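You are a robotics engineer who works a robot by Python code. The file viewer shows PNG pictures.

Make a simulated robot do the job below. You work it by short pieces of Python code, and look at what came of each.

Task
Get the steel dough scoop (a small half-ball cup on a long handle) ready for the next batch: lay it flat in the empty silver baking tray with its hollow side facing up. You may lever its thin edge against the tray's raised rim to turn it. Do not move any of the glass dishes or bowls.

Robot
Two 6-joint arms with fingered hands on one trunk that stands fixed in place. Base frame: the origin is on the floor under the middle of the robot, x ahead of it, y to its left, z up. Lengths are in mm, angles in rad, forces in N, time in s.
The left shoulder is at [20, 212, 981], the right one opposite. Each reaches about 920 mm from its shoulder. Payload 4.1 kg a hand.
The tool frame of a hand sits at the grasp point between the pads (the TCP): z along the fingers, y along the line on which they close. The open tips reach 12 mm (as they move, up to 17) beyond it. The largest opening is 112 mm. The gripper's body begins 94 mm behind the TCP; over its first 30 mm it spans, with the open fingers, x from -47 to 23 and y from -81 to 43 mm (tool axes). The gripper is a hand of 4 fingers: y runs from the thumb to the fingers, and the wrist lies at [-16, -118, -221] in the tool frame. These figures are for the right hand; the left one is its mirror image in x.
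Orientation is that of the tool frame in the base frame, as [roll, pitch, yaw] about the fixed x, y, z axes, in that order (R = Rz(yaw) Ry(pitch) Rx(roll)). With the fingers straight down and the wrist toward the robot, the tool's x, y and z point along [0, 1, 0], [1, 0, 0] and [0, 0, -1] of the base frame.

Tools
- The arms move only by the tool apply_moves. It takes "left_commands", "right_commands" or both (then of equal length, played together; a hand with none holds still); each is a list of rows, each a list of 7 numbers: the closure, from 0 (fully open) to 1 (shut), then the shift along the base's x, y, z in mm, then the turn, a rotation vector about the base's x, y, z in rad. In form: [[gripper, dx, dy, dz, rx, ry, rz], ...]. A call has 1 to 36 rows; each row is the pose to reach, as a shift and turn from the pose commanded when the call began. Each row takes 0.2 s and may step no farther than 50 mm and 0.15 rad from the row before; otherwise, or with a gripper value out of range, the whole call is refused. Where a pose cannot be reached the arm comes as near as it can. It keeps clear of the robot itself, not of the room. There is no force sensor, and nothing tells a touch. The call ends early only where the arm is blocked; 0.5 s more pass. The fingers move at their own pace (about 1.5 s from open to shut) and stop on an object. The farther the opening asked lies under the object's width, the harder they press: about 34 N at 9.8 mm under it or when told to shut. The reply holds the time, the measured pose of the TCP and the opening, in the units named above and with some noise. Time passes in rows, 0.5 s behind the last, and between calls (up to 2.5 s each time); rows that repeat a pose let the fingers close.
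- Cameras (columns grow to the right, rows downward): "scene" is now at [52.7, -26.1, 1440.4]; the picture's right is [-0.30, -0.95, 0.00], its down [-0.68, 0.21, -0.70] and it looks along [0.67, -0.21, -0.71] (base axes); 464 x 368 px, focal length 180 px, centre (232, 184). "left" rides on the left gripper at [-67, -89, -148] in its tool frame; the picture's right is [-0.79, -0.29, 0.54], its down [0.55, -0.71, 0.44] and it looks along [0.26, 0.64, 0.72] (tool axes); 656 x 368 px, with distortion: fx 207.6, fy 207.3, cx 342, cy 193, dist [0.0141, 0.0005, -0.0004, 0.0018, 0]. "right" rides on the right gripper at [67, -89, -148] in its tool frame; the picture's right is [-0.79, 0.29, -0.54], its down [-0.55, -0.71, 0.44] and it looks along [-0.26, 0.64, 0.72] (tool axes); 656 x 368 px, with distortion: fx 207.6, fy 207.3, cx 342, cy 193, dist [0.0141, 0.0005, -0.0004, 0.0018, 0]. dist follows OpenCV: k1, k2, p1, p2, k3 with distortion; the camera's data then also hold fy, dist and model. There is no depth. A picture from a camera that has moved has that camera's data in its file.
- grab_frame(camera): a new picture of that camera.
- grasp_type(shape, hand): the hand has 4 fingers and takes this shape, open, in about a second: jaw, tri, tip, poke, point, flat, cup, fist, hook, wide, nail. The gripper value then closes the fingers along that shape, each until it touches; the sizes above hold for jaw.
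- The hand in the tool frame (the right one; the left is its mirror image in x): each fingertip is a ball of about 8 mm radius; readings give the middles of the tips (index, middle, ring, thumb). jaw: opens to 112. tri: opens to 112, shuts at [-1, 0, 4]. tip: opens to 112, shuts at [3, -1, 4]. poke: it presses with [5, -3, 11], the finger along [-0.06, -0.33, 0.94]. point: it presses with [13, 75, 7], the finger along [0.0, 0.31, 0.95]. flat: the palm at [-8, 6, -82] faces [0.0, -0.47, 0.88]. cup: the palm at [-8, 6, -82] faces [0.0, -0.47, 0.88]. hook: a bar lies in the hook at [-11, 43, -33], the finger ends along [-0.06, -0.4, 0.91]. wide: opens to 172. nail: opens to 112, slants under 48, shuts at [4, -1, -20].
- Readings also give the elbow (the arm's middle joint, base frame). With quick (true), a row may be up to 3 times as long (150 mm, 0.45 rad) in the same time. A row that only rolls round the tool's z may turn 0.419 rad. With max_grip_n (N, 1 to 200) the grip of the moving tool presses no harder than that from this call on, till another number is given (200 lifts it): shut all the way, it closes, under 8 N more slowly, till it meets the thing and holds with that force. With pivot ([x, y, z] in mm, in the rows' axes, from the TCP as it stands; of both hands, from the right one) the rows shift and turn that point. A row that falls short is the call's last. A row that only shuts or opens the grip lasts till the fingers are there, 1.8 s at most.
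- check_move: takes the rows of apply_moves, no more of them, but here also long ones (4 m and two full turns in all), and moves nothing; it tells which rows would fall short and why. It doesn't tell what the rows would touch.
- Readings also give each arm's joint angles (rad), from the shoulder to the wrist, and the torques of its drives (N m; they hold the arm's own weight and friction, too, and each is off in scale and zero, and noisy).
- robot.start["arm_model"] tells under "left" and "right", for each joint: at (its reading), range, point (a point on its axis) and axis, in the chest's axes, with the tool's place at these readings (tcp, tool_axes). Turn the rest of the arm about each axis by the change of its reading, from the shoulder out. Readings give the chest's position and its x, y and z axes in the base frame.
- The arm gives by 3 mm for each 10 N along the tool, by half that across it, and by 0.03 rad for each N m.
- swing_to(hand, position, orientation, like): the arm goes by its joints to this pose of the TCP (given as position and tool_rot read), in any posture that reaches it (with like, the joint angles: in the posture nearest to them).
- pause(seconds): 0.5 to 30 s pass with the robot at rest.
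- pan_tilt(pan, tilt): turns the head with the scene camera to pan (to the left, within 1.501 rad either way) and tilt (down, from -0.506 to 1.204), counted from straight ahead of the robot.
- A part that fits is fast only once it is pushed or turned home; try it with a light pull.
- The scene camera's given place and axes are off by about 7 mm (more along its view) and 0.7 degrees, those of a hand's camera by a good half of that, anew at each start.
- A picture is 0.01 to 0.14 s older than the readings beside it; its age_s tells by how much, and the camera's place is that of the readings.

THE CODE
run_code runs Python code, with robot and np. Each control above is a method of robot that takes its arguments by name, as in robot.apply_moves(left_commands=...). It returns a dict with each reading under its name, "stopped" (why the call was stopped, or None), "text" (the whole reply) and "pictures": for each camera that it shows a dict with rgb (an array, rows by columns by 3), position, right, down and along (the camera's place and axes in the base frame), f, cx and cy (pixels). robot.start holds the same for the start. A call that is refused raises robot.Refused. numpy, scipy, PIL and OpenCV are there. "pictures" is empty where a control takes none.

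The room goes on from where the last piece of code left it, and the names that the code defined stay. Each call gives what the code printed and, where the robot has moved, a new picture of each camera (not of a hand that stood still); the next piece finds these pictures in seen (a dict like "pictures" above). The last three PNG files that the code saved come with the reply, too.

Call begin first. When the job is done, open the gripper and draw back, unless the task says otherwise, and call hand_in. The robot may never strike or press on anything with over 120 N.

Request:
begin()

```text
The code runs in /workdir/runs/start0.
time_s: 0.0
left_position: [462.4, -27.4, 1109.3]
left_tool_rot: [3.141, -0.001, 1.098]
left_width: 111.7
left_shape: jaw
left_fingertips: [[-11.2, 62.8, 4.4], [11.1, 64.4, 3.9], [34.7, 64.1, 0.2], [0.1, -64.3, 2.5]]
left_joint angles: [-0.798, 0.344, 0.0, 1.712, -0.599, 0.775, 0.592]
left_joint torques: [-3.46, -11.41, -0.67, -6.88, -1.2, -0.96, 0.08]
left_elbow: [133.4, 220.8, 1335.8]
right_position: [440.7, -501.3, 1106.9]
right_tool_rot: [3.141, -0.001, 1.097]
right_width: 111.2
right_shape: jaw
right_fingertips: [[12.0, 63.0, 4.1], [-10.9, 64.4, 4.4], [-34.3, 64.1, 0.1], [0.6, -64.1, 1.7]]
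right_joint angles: [0.204, 0.003, 0.0, 1.679, -0.616, 0.792, 0.449]
right_joint torques: [-3.24, -10.03, -0.09, -7.01, -1.14, -0.92, 0.17]
right_elbow: [55.2, -345.9, 1327.0]
chest position: [0.2, 0.4, 980.0]
chest axes: [[1.0, 0.0, 0.0], [0.0, 1.0, 0.0], [0.0, 0.0, 1.0]]
head pan, tilt: [-0.305, 0.792]
at 0 s; pictures: scene, right, left
```

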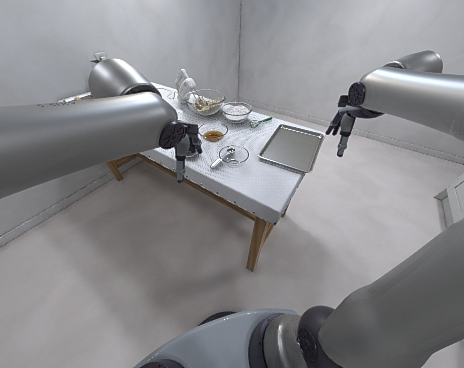

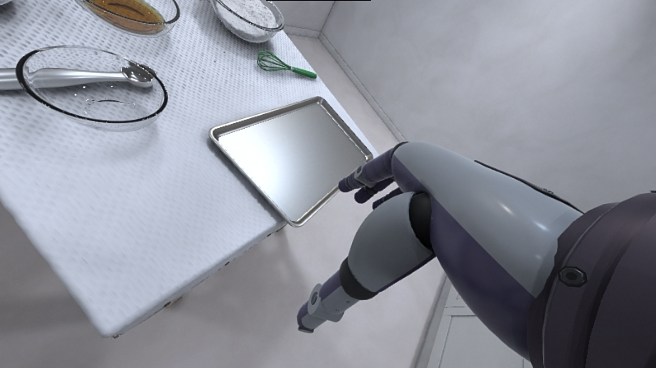

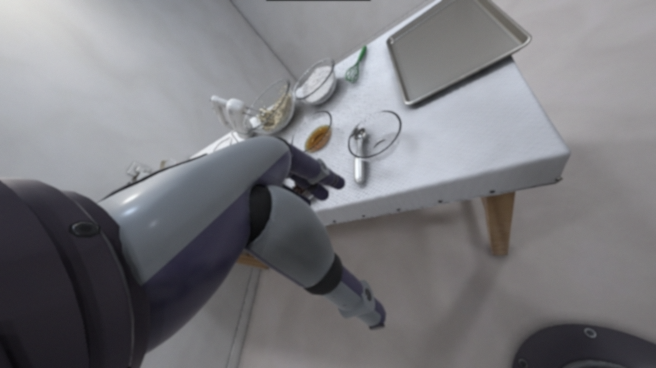

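```python
import numpy as np, cv2
from PIL import Image
S=robot.start
print(S.keys())
for k,p in S['pictures'].items():
    print(k,{a:(b if a!='rgb' else b.shape) for a,b in p.items()})
print(S['arm_model'])
def crop(p,box,name,s=4):
    im=Image.fromarray(p['rgb'] if isinstance(p,dict) else p).crop(box)
    im=im.resize((int(im.width*s),int(im.height*s)),Image.BICUBIC); im.save(name)
crop(S['pictures']['scene'],(130,50,350,240),'a.png',5)
crop(S['pictures']['right'],(0,0,400,250),'b.png',3)
crop(S['pictures']['left'],(250,0,560,230),'c.png',4)
```

```text
dict_keys(['stopped', 'text', 'time_s', 'left_position', 'left_tool_rot', 'left_width', 'left_shape', 'left_fingertips', 'left_joint angles', 'left_joint torques', 'left_elbow', 'right_position', 'right_tool_rot', 'right_width', 'right_shape', 'right_fingertips', 'right_joint angles', 'right_joint torques', 'right_elbow', 'chest position', 'chest axes', 'head pan, tilt', 'pictures', 'arm_model'])
scene {'position': array([  52.7,  -26.1, 1440.4]), 'right': array([-0.3004, -0.9538,  0.    ]), 'down': array([-0.6788,  0.2138, -0.7025]), 'along': array([ 0.67  , -0.211 , -0.7117]), 'f': 179.9, 'cx': 232.0, 'cy': 184.0, 'age_s': 0.098, 'rgb': (368, 464, 3)}
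right {'position': array([ 391.5, -399.7, 1254.2]), 'right': array([-0.1058, -0.8363,  0.538 ]), 'down': array([-0.8852, -0.1672, -0.434 ]), 'along': array([ 0.4529, -0.5221, -0.7227]), 'f': 207.6, 'cx': 342.0, 'cy': 193.0, 'fy': 207.3, 'dist': array([ 0.0141,  0.0005, -0.0004,  0.0018,  0.    ]), 'model': 'radial', 'age_s': 0.095, 'rgb': (368, 656, 3)}
left {'position': array([ 353.9,  -45.8, 1256.4]), 'right': array([-0.6149, -0.5745, -0.5403]), 'down': array([-0.3798,  0.8161, -0.4356]), 'along': array([ 0.6911, -0.0627, -0.72  ]), 'f': 207.6, 'cx': 342.0, 'cy': 193.0, 'fy': 207.3, 'dist': array([ 0.0141,  0.0005, -0.0004,  0.0018,  0.    ]), 'model': 'radial', 'age_s': 0.1, 'rgb': (368, 656, 3)}
{'left': {'at': [-0.79779, 0.34418, 0.0, 1.71182, -0.59935, 0.77493, 0.59149], 'range': [[-2.25147, 2.25147], [-1.46608, 2.05949], [0.0, 0.0], [0.03491, 2.56563], [-2.86234, 2.86234], [-2.00713, 2.00713], [-3.00197, 3.00197]], 'point': [[20.0, 156.6, -151.4], [20.0, 211.9, 0.0], [46.3, 222.6, 108.0], [131.6, 220.4, 356.9], [198.9, 152.2, 371.4], [365.3, 41.7, 350.2], [402.8, 22.5, 294.3]], 'axis': [[0.0, 0.3429, 0.9394], [0.7158, 0.656, -0.2395], [0.0, 0.0, 0.0], [0.7158, 0.656, -0.2395], [-0.6177, 0.7547, 0.2209], [0.7747, 0.5359, 0.3356], [-0.5357, 0.2743, 0.7986]], 'slides': [False, False, False, False, False, False, False], 'tcp': [463.0, -26.9, 128.8], 'tool_axes': [[0.4559, 0.89, 0.0001], [0.89, -0.4559, 0.0001], [0.0001, 0.0, -1.0]]}, 'right': {'at': [0.20438, 0.00436, 0.0, 1.67813, -0.61558, 0.79308, 0.44785], 'range': [[-2.25147, 2.25147], [-1.46608, 2.05949], [0.0, 0.0], [0.03491, 2.56563], [-2.86234, 2.86234], [-2.00713, 2.00713], [-3.00197, 3.00197]], 'point': [[20.0, -156.6, -151.4], [20.0, -211.9, 0.0], [20.5, -250.3, 104.9], [57.2, -346.7, 346.9], [148.6, -373.5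, 364.9], [327.9, -462.4, 348.0], [365.4, -481.6, 292.1]], 'axis': [[0.0, 0.3429, -0.9394], [0.2029, 0.9198, 0.3358], [0.0, 0.0, 0.0], [0.2029, 0.9198, 0.3358], [0.9731, -0.1512, -0.1739], [0.1026, 0.96, -0.2604], [0.5358, -0.2739, -0.7987]], 'slides': [False, False, False, False, False, False, False], 'tcp': [440.7, -501.5, 126.6], 'tool_axes': [[0.4555, 0.8903, 0.0003], [0.8903, -0.4555, -0.0001], [0.0001, 0.0003, -1.0]]}}
at 0 s; pictures: a.png, b.png, c.png
```

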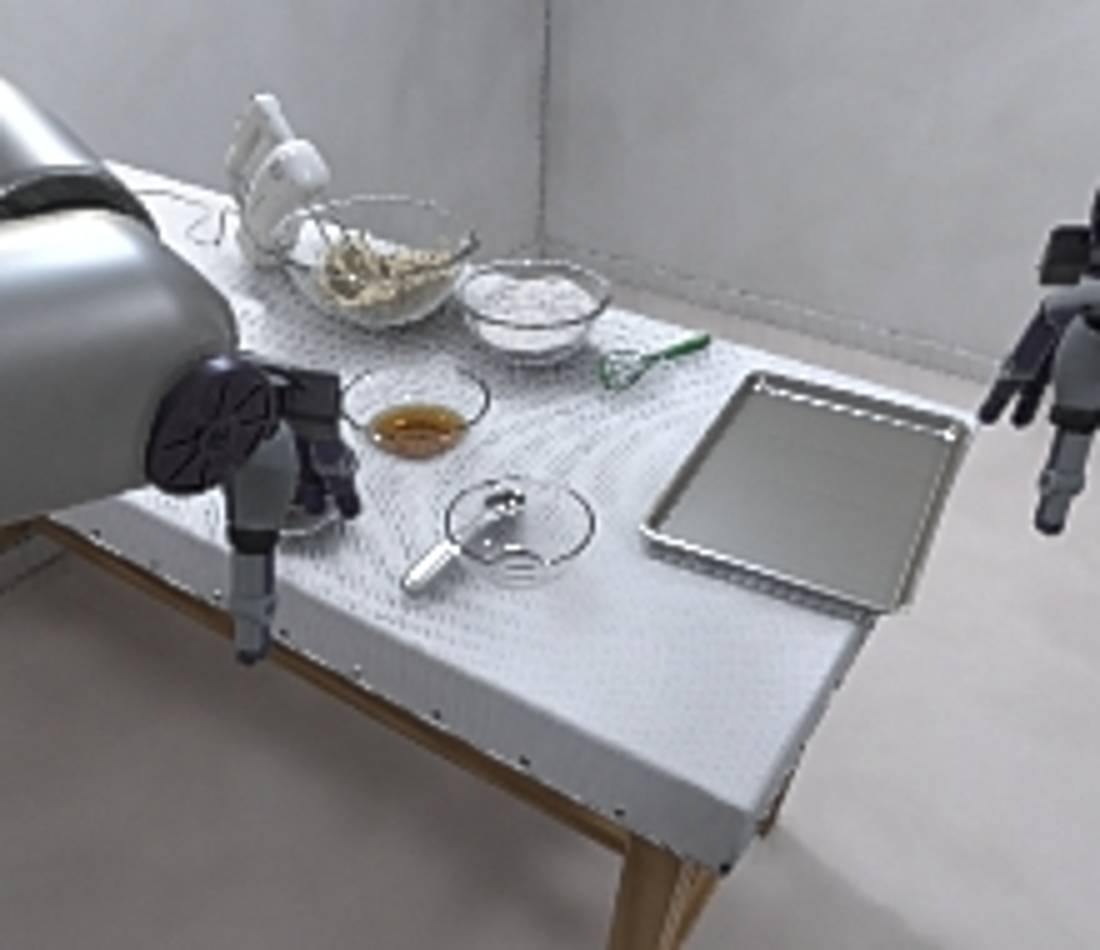

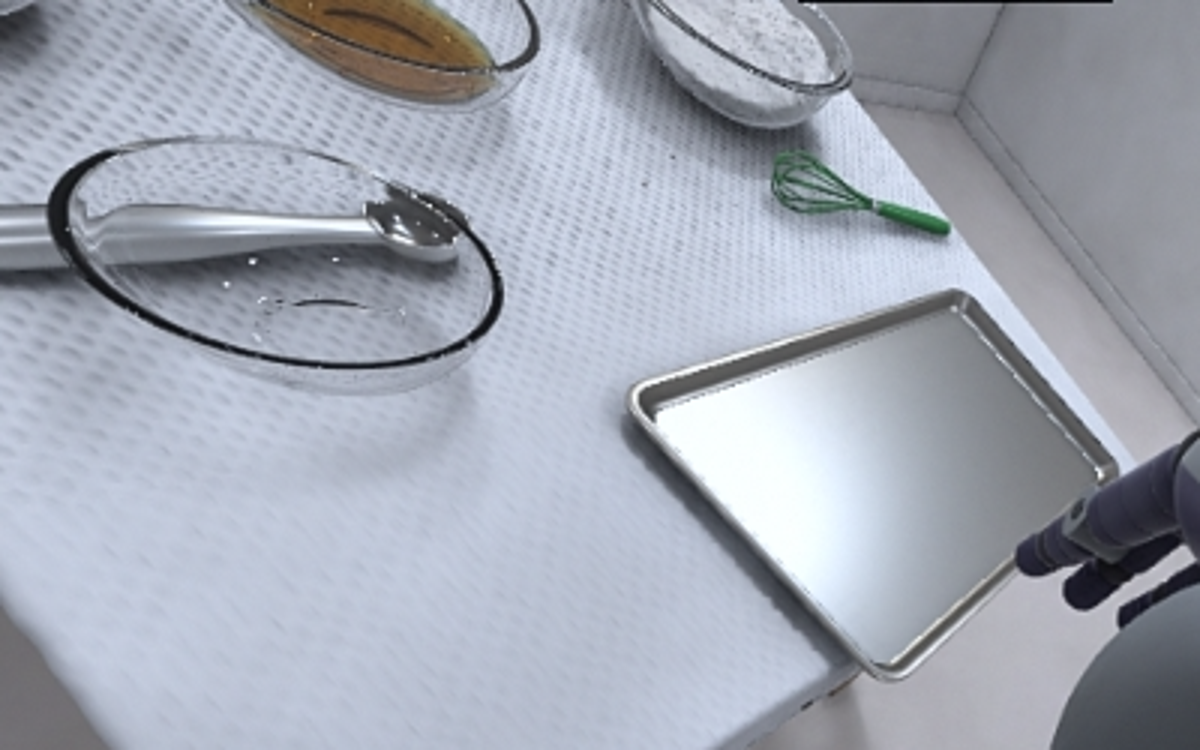

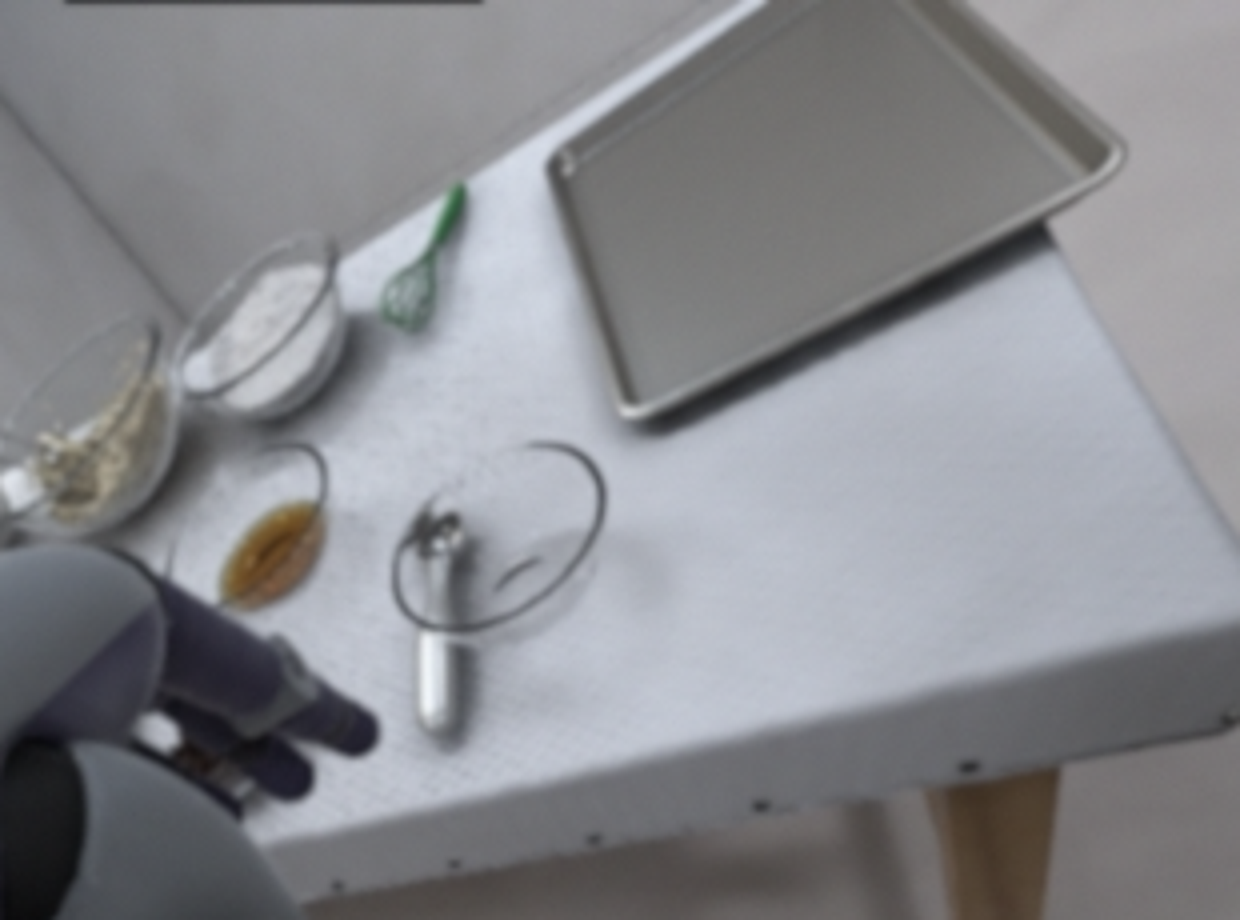

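```python
from scipy.spatial.transform import Rotation as Rot
np.set_printoptions(precision=1,suppress=True,linewidth=150)
def ray(p,uv):
    if 'dist' in p:
        K=np.array([[p['f'],0,p['cx']],[0,p['fy'],p['cy']],[0,0,1]])
        x,y=cv2.undistortPoints(np.array([[uv]],float),K,np.array(p['dist']))[0,0]
    else:
        x=(uv[0]-p['cx'])/p['f'];y=(uv[1]-p['cy'])/p['f']
    d=x*p['right']+y*p['down']+p['along']
    return np.array(p['position'],float),d/np.linalg.norm(d)
def proj(p,P):
    P=np.atleast_2d(np.array(P,float))-p['position']
    c=np.stack([P@p['right'],P@p['down'],P@p['along']],1)
    if 'dist' in p:
        K=np.array([[p['f'],0,p['cx']],[0,p['fy'],p['cy']],[0,0,1]])
        return cv2.projectPoints(c,np.zeros(3),np.zeros(3),K,np.array(p['dist']))[0][:,0]
    return np.stack([p['cx']+p['f']*c[:,0]/c[:,2],p['cy']+p['f']*c[:,1]/c[:,2]],1)
def tri(*obs):
    A=np.zeros((3,3));b=np.zeros(3);rs=[]
    for p,uv in obs:
        o,d=ray(p,uv);M=np.eye(3)-np.outer(d,d);A+=M;b+=M@o;rs.append((o,M))
    X=np.linalg.solve(A,b)
    return X,np.array([np.linalg.norm(M@(X-o)) for o,M in rs])
def onz(p,uv,z):
    o,d=ray(p,uv);return o+d*(z-o[2])/d[2]
P0=S['pictures'];sc,rr,ll=P0['scene'],P0['right'],P0['left']
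a=lambda x,y:(sc,(130+x/5-.5,50+y/5-.5))
b=lambda x,y:(rr,(x/3-.5,y/3-.5))
c=lambda x,y:(ll,(250+x/4-.5,y/4-.5))
print('tray near left',tri(a(643,530),b(630,400),c(625,415)))
print('tray far left',tri(a(755,372),b(960,290),c(550,162)))
print('tray near right',tri(a(900,610),b(888,680),c(1125,152)))
print('tray far right',tri(a(972,425),b(1117,470)))
print('whisk end',tri(a(710,340),b(948,229),c(460,184)))
print('cup',tri(a(503,500),b(412,222),c(442,535)))
print('handle end',tri(a(408,587),c(435,730)))
print('table corner',tri(a(752,815),(rr,(104,335)),(ll,(569,152))))
```

```text
tray near left (array([ 716.2, -373.3,  879.9]), array([14.2, 12.4,  7.3]))
tray far left (array([ 982.4, -637.7,  876.4]), array([19.3, 10.7,  9.6]))
tray near right (array([ 531.1, -544. ,  890.2]), array([8.6, 5.6, 7.1]))
tray far right (array([ 671.3, -689.9,  985.5]), array([1.5, 1.5]))
whisk end (array([1100.4, -635.4,  867.4]), array([18.1, 13.6,  6.2]))
cup (array([ 793. , -251.6,  888.1]), array([16.7, 10.6,  7.5]))
handle end (array([ 612.1, -109.1,  970.1]), array([4.8, 4.8]))
table corner (array([ 388.6, -324.3,  860.8]), array([5.2, 2.7, 5.4]))
at 0 s; pictures: none, as the robot has not moved
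```

```python
def topmap(p,z,xr,yr,s=1.0,grid=50):
    xs=np.arange(xr[1],xr[0],-1/s);ys=np.arange(yr[1],yr[0],-1/s)
    X,Y=np.meshgrid(xs,ys,indexing='ij')
    P=np.stack([X.ravel(),Y.ravel(),np.full(X.size,z)],1)
    uv=proj(p,P).astype(np.float32)
    bad=((P-p['position'])@p['along'])<20
    uv[bad]=-10
    im=cv2.remap(np.ascontiguousarray(p['rgb']),uv[:,0].reshape(X.shape),uv[:,1].reshape(X.shape),cv2.INTER_CUBIC)
    if grid:
        ov=im.copy()
        for x in range(int(np.ceil(xr[0]/grid)*grid),int(xr[1]),grid):
            r=int((xr[1]-x)*s);cv2.line(ov,(0,r),(im.shape[1],r),(255,0,0),1);cv2.putText(im,str(x),(0,r-2),0,0.4,(255,255,0),1);cv2.putText(ov,str(x),(0,r-2),0,0.4,(255,255,0),1)
        for y in range(int(np.ceil(yr[0]/grid)*grid),int(yr[1]),grid):
            r=int((yr[1]-y)*s);cv2.line(ov,(r,0),(r,im.shape[0]),(255,0,0),1);cv2.putText(im,str(y),(r+2,12),0,0.4,(255,255,0),1);cv2.putText(ov,str(y),(r+2,12),0,0.4,(255,255,0),1)
        im=cv2.addWeighted(im,.7,ov,.3,0)
    return im
for n,p in (('a',sc),('b',rr),('c',ll)):
    Image.fromarray(topmap(p,862,(300,1200),(-900,250),1.0,100)).save(n+'.png')
```

```text
at 0 s; pictures: a.png, b.png, c.png
```

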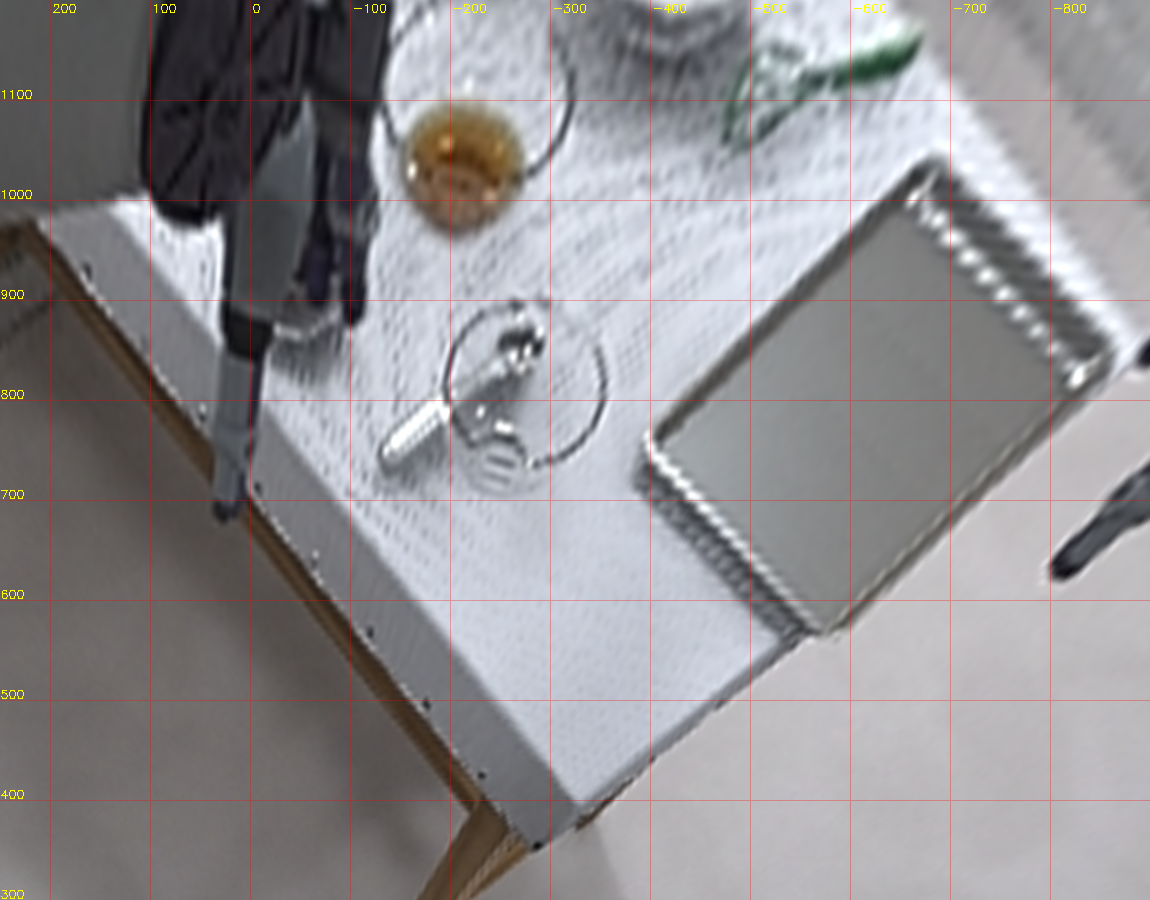

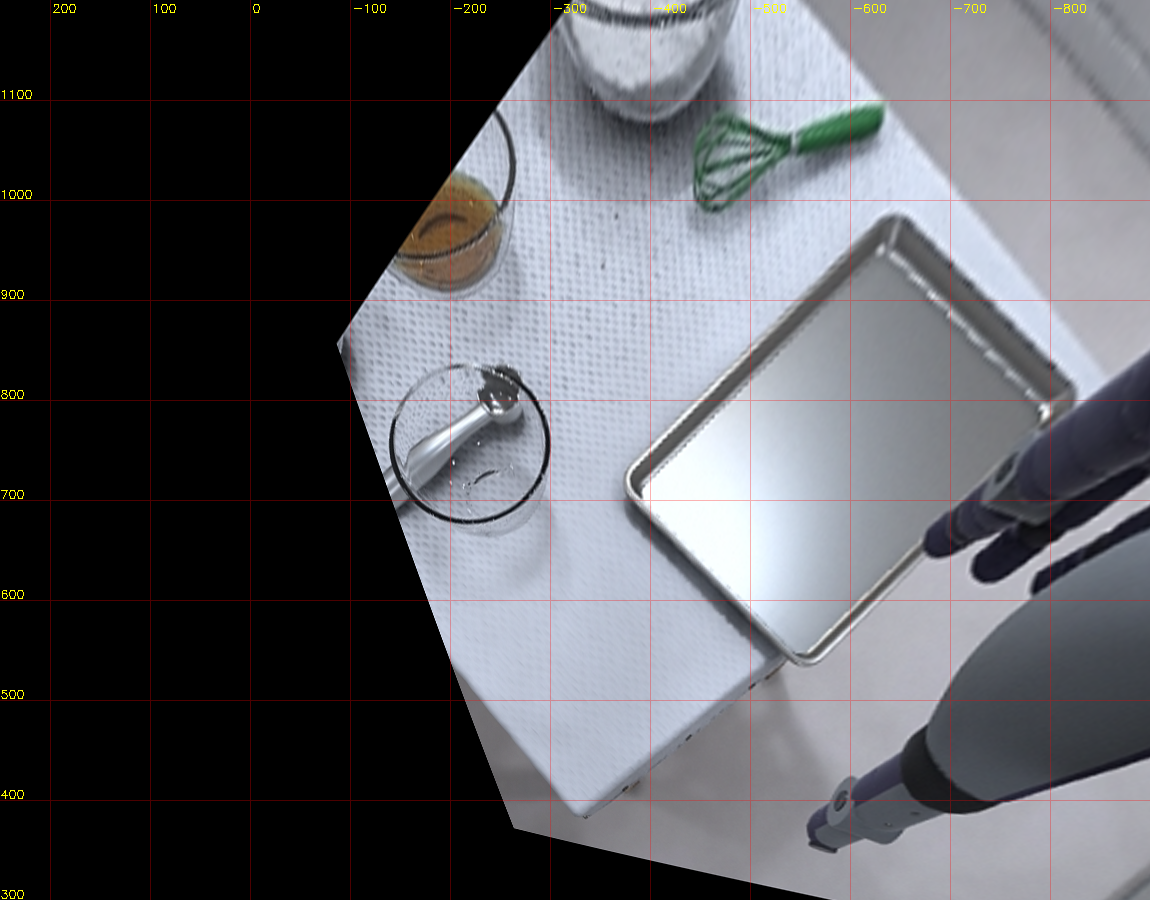

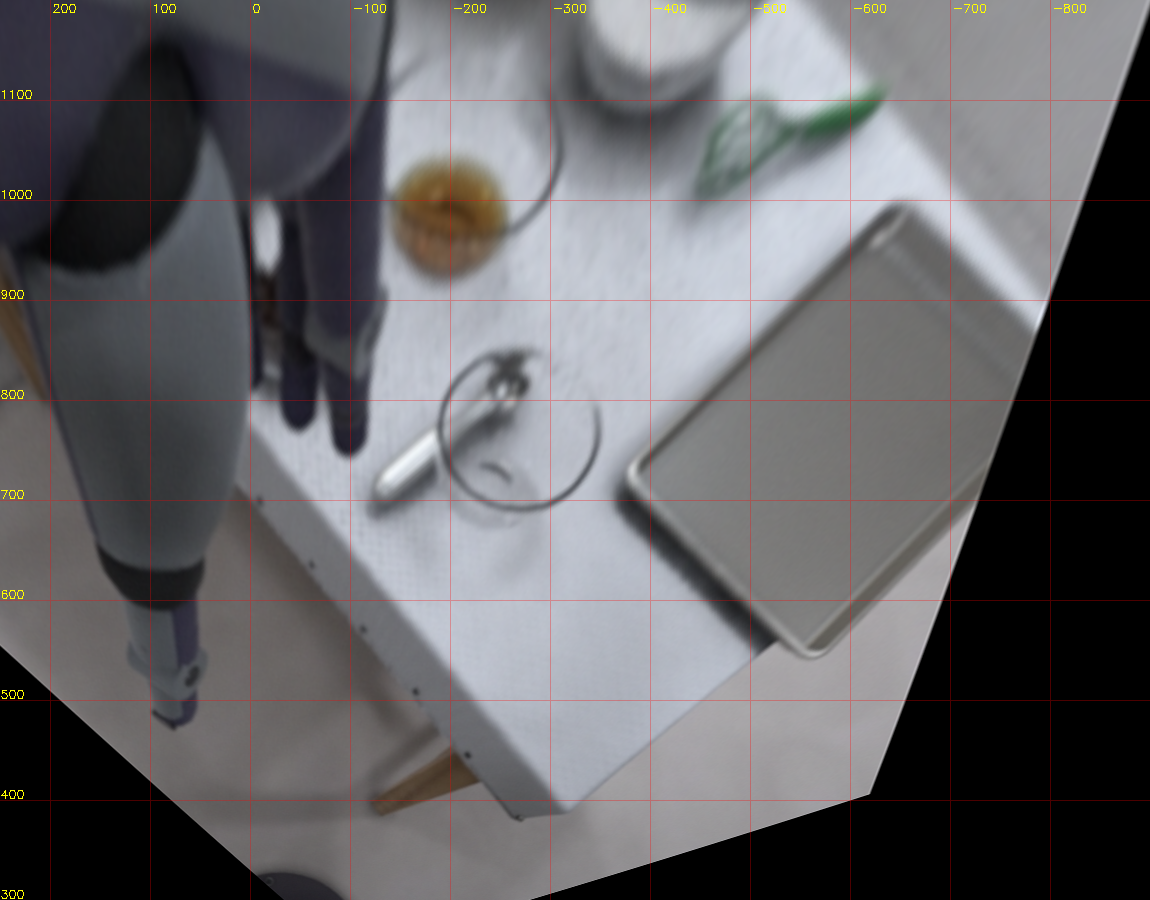

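```python
def Rof(rpy): return Rot.from_euler('xyz',rpy)
last=S
cmd={h:[np.array(S[h+'_position'],float),Rof(S[h+'_tool_rot'])] for h in('left','right')}
grip={'left':0.0,'right':0.0}
def rows_to(h,pos=None,R=None,g=None,step=40,rstep=0.12,n=None,hold=0):
    p0,R0=cmd[h]
    pos=p0 if pos is None else np.array(pos,float); R=R0 if R is None else R
    g=grip[h] if g is None else g
    d=pos-p0; rv=(R*R0.inv()).as_rotvec()
    if n is None: n=max(1,int(np.ceil(max(np.linalg.norm(d)/step,np.linalg.norm(rv)/rstep))))
    rows=[[float(g),*map(float,d*(i+1)/n),*map(float,rv*(i+1)/n)] for i in range(n)]
    rows+= [rows[-1]]*hold
    return rows,pos,R,g
def report(r,h):
    print(h,'t',r['time_s'],'pos',r[h+'_position'],'rot',r[h+'_tool_rot'],'w',r[h+'_width'],'stopped',r['stopped'])
    e=np.array(r[h+'_position'])-cmd[h][0]; er=(Rof(r[h+'_tool_rot'])*cmd[h][1].inv()).as_rotvec()
    print('   err',e,'rot err(mrad)',er*1000,'q',r[h+'_joint angles'],'tau',r[h+'_joint torques'])
def move(h,pos=None,R=None,g=None,step=40,rstep=0.12,n=None,hold=0,**kw):
    global last
    rows,pos,R,g=rows_to(h,pos,R,g,step,rstep,n,hold)
    r=robot.apply_moves(**{h+'_commands':rows},**kw)
    cmd[h]=[pos,R];grip[h]=g;last=r
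    report(r,h)
    if r['stopped']:
        print(r['text']); cmd[h]=[np.array(r[h+'_position'],float),Rof(r[h+'_tool_rot'])]
    return r
def check(h,pos=None,R=None):
    rows,_,_,_=rows_to(h,pos,R)
    r=robot.check_move(**{h+'_commands':rows}); print(r['text']); return r
check('right',[660,-290,1010])
move('left',[440,150,1130])
r=move('right',[660,-290,1010])
V1=robot.grab_frame(camera='right')['pictures']['right']
crop(V1,(60,60,360,300),'a.png',4)
```

```text
every row is in reach
right fingertips at the last pose, as now bent (base frame): [[722.0, -308.0, 1006.0], [712.0, -329.0, 1006.0], [701.0, -350.0, 1010.0], [603.0, -261.0, 1008.0]]
left t 1.5 pos [440.5, 152.1, 1131.8] rot [3.139, 0.001, 1.097] w 111.6 stopped None
   err [0.5 2.1 1.8] rot err(mrad) [-2.7 -0.9 -1. ] q [-0.522, 0.044, 0.0, 1.798, -0.384, 0.841, 0.138] tau [-2.74, -6.92, -0.6, -6.65, -1.05, -1.04, 0.1]
right t 3.5 pos [659.9, -288.8, 1008.8] rot [-3.139, 0.003, 1.095] w 111.3 stopped None
   err [-0.1  1.2 -1.2] rot err(mrad) [-2.1  4.7 -2. ] q [-0.161, 0.593, 0.0, 1.419, -0.984, 0.824, 1.115] tau [-6.92, -18.17, -0.41, -6.8, -1.4, -0.52, 0.2]
at 4 s; pictures: scene, right, left, a.png
```

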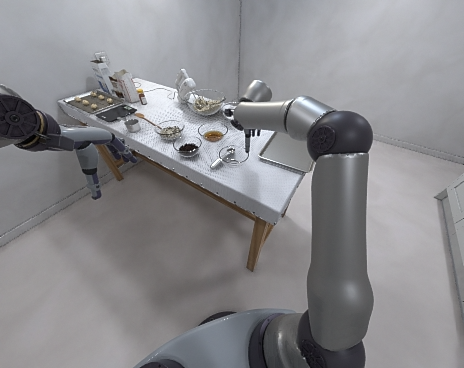

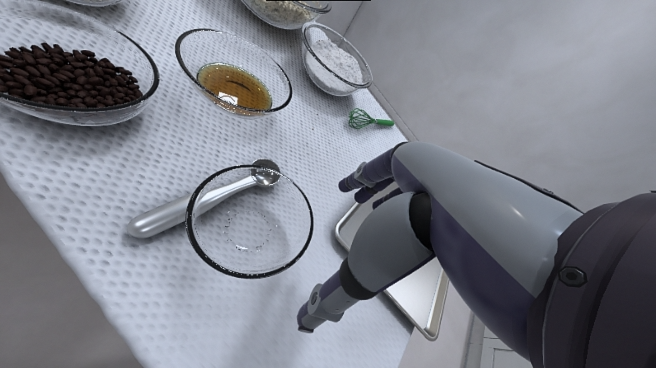

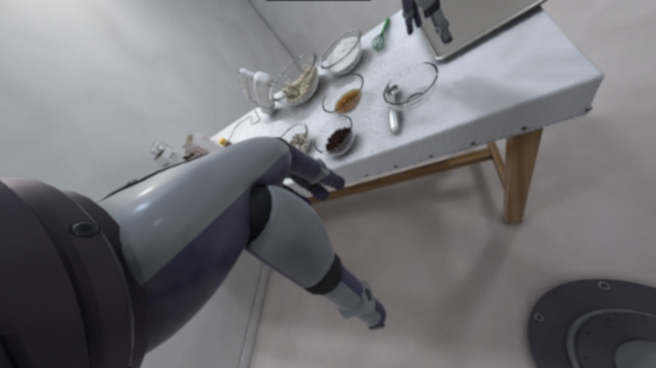

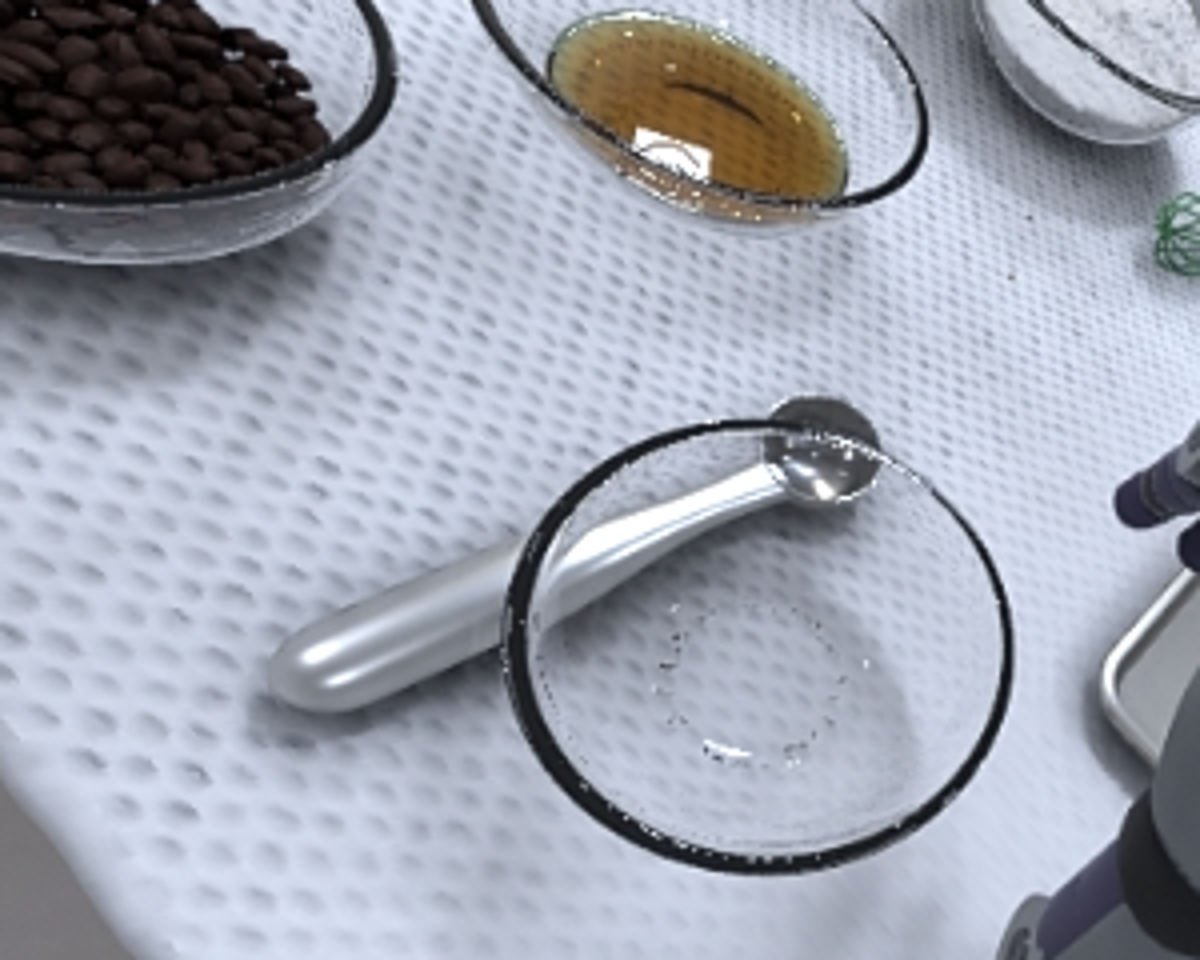

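```python
check('right',[780,-200,1010])
r=move('right',[720,-240,1020])
V2=robot.grab_frame(camera='right')['pictures']['right']
r=move('right',[800,-210,1010])
V3=robot.grab_frame(camera='right')['pictures']['right']
def cropat(p,P,name,half=(100,80),s=5):
    u,v=proj(p,P)[0]; box=(int(u-half[0]),int(v-half[1]),int(u+half[0]),int(v+half[1]))
    print(name,'box',box,'s',s); crop(p,box,name,s); return box
cropat(V2,[750,-190,875],'a.png');cropat(V3,[750,-190,875],'b.png')
```

```text
right hand would fall short: row 4 (row 4: the arm is stretched; short by 37.0 mm and 0.0 rad; no clear posture reaches the last pose from here; it does with the tool turned by [0.157, -0.506, 0.0] rad about the base axes)
right fingertips at the last pose, as now bent (base frame): [[842.0, -218.0, 1006.0], [832.0, -239.0, 1006.0], [821.0, -260.0, 1010.0], [723.0, -171.0, 1008.0]]
right t 4.5 pos [719.9, -239.6, 1021.8] rot [-3.141, 0.001, 1.097] w 111.3 stopped None
   err [-0.1  0.4  1.8] rot err(mrad) [-1.2  2.  -0. ] q [-0.239, 0.848, 0.0, 0.932, -0.853, 1.023, 0.941] tau [-7.36, -20.54, -0.29, -6.98, -1.46, -0.7, 0.17]
right t 5.4 pos [748.5, -228.8, 1016.2] rot [-3.141, 0.001, 1.097] w 111.3 stopped None
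   err [-51.5 -18.8   6.2] rot err(mrad) [-1.2  2.  -0. ] q [-0.248, 1.089, 0.0, 0.433, -0.763, 1.208, 0.74] tau [-8.62, -22.27, -0.34, -6.08, -1.48, -0.85, 0.16]
a.png box (149, 163, 349, 323) s 5
b.png box (157, 183, 357, 343) s 5
at 5 s; pictures: scene, right, a.png, b.png
```

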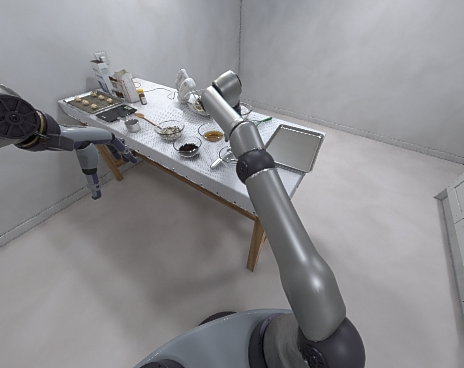

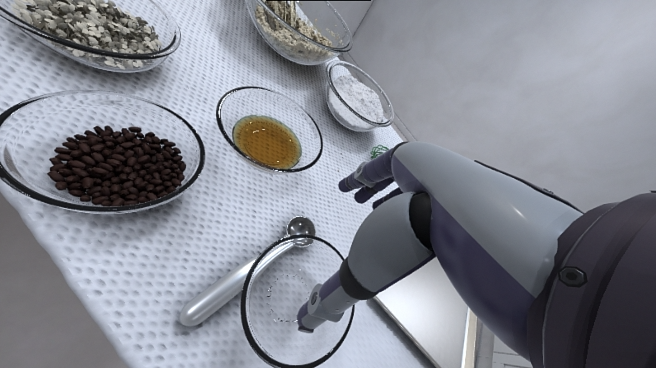

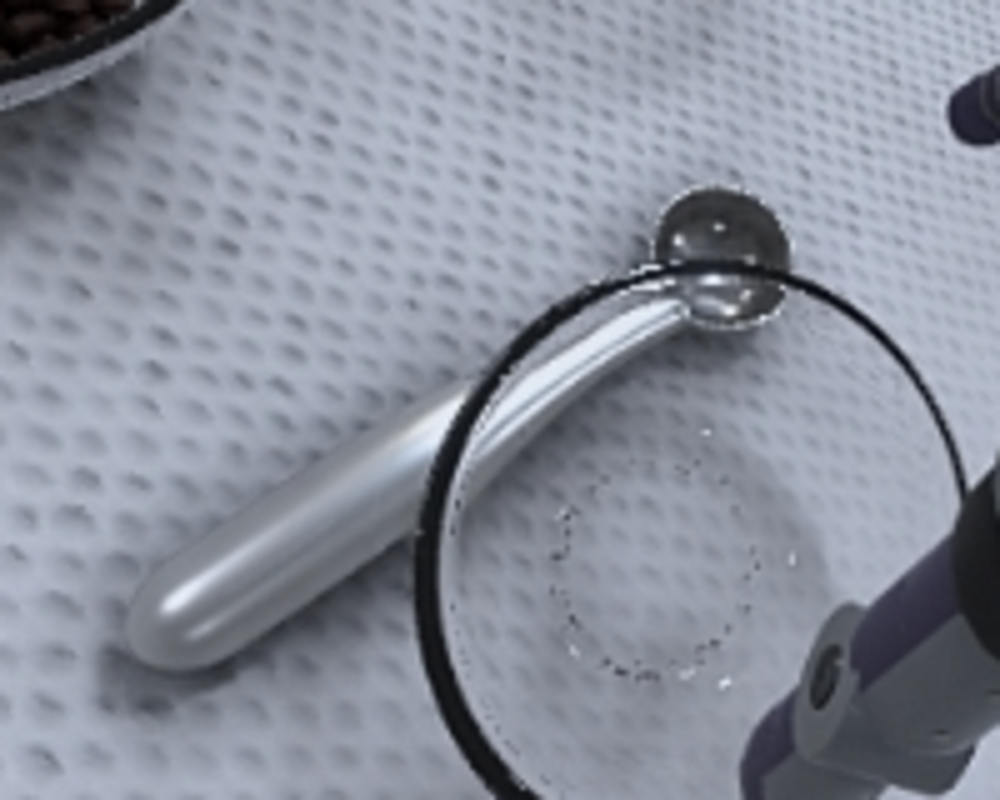

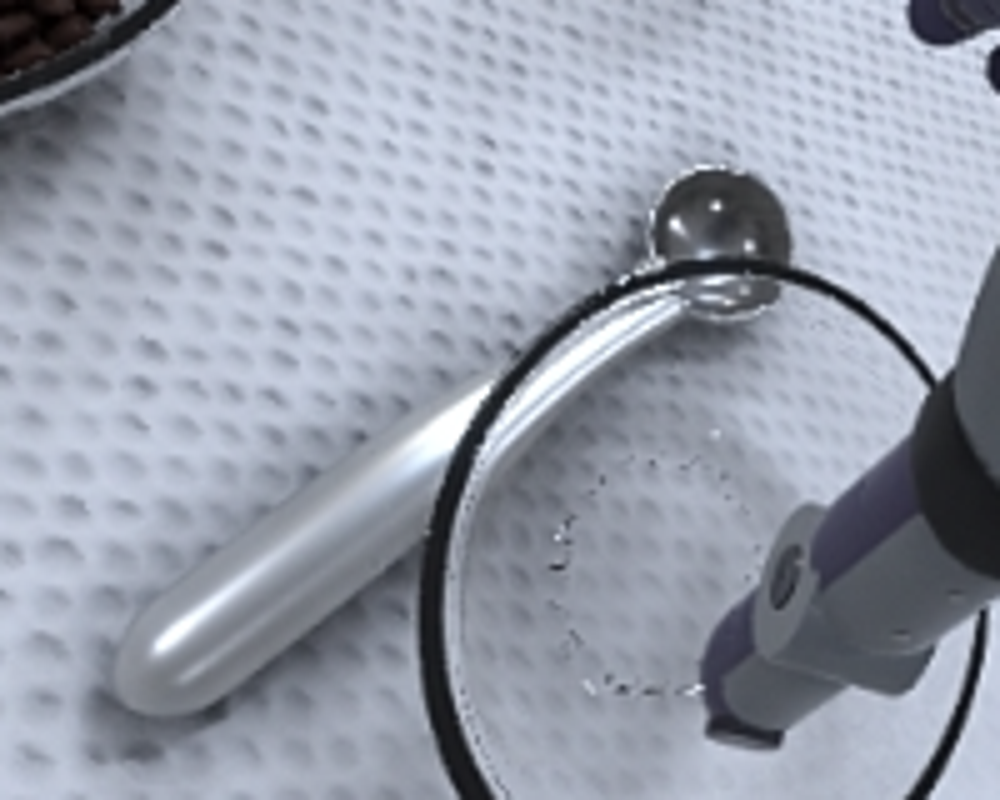

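```python
print(r['text'])
cmd['right']=[np.array(r['right_position'],float),cmd['right'][1]]
ims=[]
for p in (rr,V1,V2,V3):
    u,v=proj(p,[795,-248,880])[0]; box=(int(u-30),int(v-30),int(u+30),int(v+30)); print(box)
    ims.append(np.array(Image.fromarray(p['rgb']).crop(box).resize((600,600),Image.LANCZOS)))
Image.fromarray(np.vstack([np.hstack(ims[:2]),np.hstack(ims[2:])])).save('a.png')
v1=lambda x,y:(V1,(60+x/4-.5,60+y/4-.5))
v2=lambda x,y:(V2,(149+x/5-.5,163+y/5-.5))
v3=lambda x,y:(V3,(157+x/5-.5,183+y/5-.5))
print('cup',tri(b(412,215),v1(822,449),v2(721,257),v3(720,243)))
print('handle end ball',tri(v1(322,665),v2(185,615),v3(172,660)))
```

```text
time_s: 5.4
left_position: [440.5, 151.9, 1131.7]
left_tool_rot: [3.141, -0.001, 1.098]
left_width: 111.6
left_shape: jaw
left_fingertips: [[-11.2, 62.8, 4.4], [11.1, 64.4, 3.9], [34.7, 64.1, 0.2], [0.1, -64.3, 2.5]]
left_joint angles: [-0.525, 0.044, 0.0, 1.798, -0.387, 0.843, 0.141]
left_joint torques: [-2.4, -6.64, -0.71, -6.81, -0.92, -1.11, 0.03]
left_elbow: [67.6, 312.1, 1337.0]
right_position: [748.5, -228.8, 1016.2]
right_tool_rot: [-3.141, 0.001, 1.097]
right_width: 111.3
right_shape: jaw
right_fingertips: [[12.0, 63.0, 4.1], [-10.9, 64.4, 4.4], [-34.3, 64.1, 0.1], [0.6, -64.1, 1.7]]
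right_joint angles: [-0.248, 1.089, 0.0, 0.433, -0.763, 1.208, 0.74]
right_joint torques: [-8.62, -22.27, -0.34, -6.08, -1.48, -0.85, 0.16]
right_elbow: [357.0, -179.9, 1142.1]
right hand out of reach, approached as far as the arm can: row 2 (row 2: the arm is stretched; short by 27.0 mm and 0.0 rad)
right joints allow a turn about the tool's z of: [0.0, -0.524]
chest position: [0.2, 0.4, 980.0]
chest axes: [[1.0, 0.0, 0.0], [0.0, 1.0, 0.0], [0.0, 0.0, 1.0]]
head pan, tilt: [-0.305, 0.792]
(103, 38, 163, 98)
(233, 142, 293, 202)
(263, 185, 323, 245)
(270, 201, 330, 261)
cup (array([ 799.5, -250.4,  873.6]), array([0.3, 1. , 1.1, 1.6]))
handle end ball (array([ 702.7, -130.8,  872.1]), array([1. , 1.1, 1.3]))
at 5 s; pictures: a.png
```

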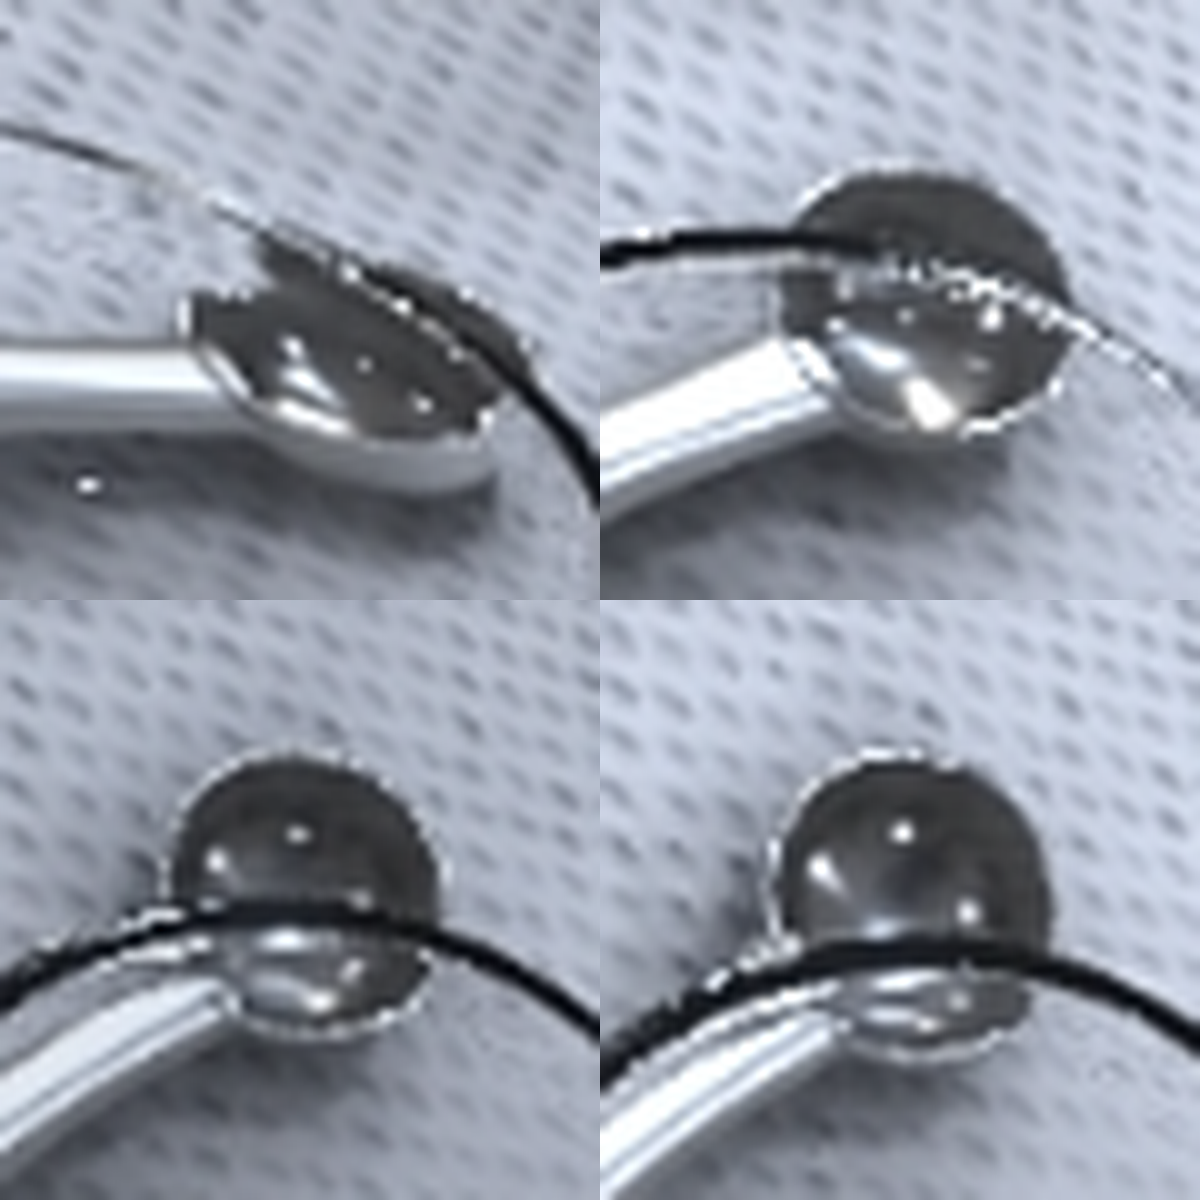

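```python
from scipy.optimize import least_squares
def hp(im):
    g=cv2.cvtColor(im,cv2.COLOR_RGB2GRAY).astype(np.float32); return cv2.GaussianBlur(g,(0,0),1)-cv2.GaussianBlur(g,(0,0),8)
def sweep(pa,pb,xr,yr,zs):
    out=[]
    for z in zs:
        A=hp(topmap(pa,z,xr,yr,1.0,0));B=hp(topmap(pb,z,xr,yr,1.0,0))
        res=cv2.matchTemplate(A,B[5:-5,5:-5],cv2.TM_CCOEFF_NORMED)
        _,m,_,loc=cv2.minMaxLoc(res)
        out.append((z,round(float(res[5,5]),2),round(m,2),(loc[0]-5,loc[1]-5)))
    return out
for pa,pb in((V1,V3),(V1,V2)):
    for o in sweep(pa,pb,(780,880),(-210,-130),range(840,872,2)):print(o)
    print()
def fitcircle(obs,x0):
    def f(x):
        e=[]
        for p,uv in obs:
            q=onz(p,uv,x[2]);e.append(np.hypot(q[0]-x[0],q[1]-x[1])-x[3])
        return e
    s=least_squares(f,x0);return s.x,np.abs(s.fun).max()
obs=[v1(515,640),v1(560,505),v1(720,425),v1(1008,650),v1(780,865),v1(600,810),v1(950,795),v2(428,560),v2(720,268),v2(500,375),v2(900,350),v2(470,760),v3(433,620),v3(720,266),v3(500,395),v3(900,345),b(58,210),b(350,366),b(498,290),b(150,318)]
print('dish rim',fitcircle(obs,[700,-250,920,70]))
print('base',fitcircle([v1(665,665),v1(760,768),v1(840,690),v1(760,608),v2(558,560),v2(645,678),v2(755,560),v2(660,462),v3(560,560),v3(650,690),v3(660,462)],[700,-250,860,25]))
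Image.fromarray(topmap(V3,868,(620,960),(-340,20),3.0,20)).save('a.png')
Image.fromarray(topmap(V1,868,(620,960),(-340,20),3.0,20)).save('b.png')
```

```text
(840, -0.16, 0.35, (-2, -5))
(842, -0.17, 0.42, (-2, -5))
(844, -0.17, 0.46, (-2, -5))
(846, -0.15, 0.45, (-2, -5))
(848, -0.1, 0.48, (-1, -4))
(850, -0.02, 0.46, (-1, -4))
(852, 0.07, 0.48, (0, -3))
(854, 0.17, 0.48, (0, -2))
(856, 0.26, 0.47, (0, -2))
(858, 0.33, 0.49, (1, -1))
(860, 0.36, 0.47, (1, -1))
(862, 0.35, 0.48, (2, 0))
(864, 0.3, 0.48, (2, 1))
(866, 0.21, 0.47, (2, 1))
(868, 0.09, 0.49, (3, 2))
(870, -0.05, 0.47, (3, 2))

(840, 0.12, 0.41, (-2, -3))
(842, 0.19, 0.42, (-1, -2))
(844, 0.26, 0.43, (-1, -2))
(846, 0.33, 0.43, (-1, -2))
(848, 0.39, 0.45, (0, -1))
(850, 0.43, 0.45, (0, -1))
(852, 0.45, 0.45, (0, 0))
(854, 0.45, 0.47, (1, 0))
(856, 0.43, 0.47, (1, 1))
(858, 0.38, 0.48, (1, 1))
(860, 0.3, 0.47, (2, 2))
(862, 0.2, 0.49, (2, 2))
(864, 0.09, 0.48, (2, 2))
(866, -0.03, 0.48, (3, 3))
(868, -0.14, 0.49, (3, 3))
(870, -0.24, 0.47, (3, 4))

dish rim (array([ 712.2, -240.2,  910.5,   68.9]), np.float64(2.2099715672481466))
base (array([ 710.1, -238.4,  857.8,   28.3]), np.float64(1.3426963746759562))
at 5 s; pictures: a.png, b.png
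```

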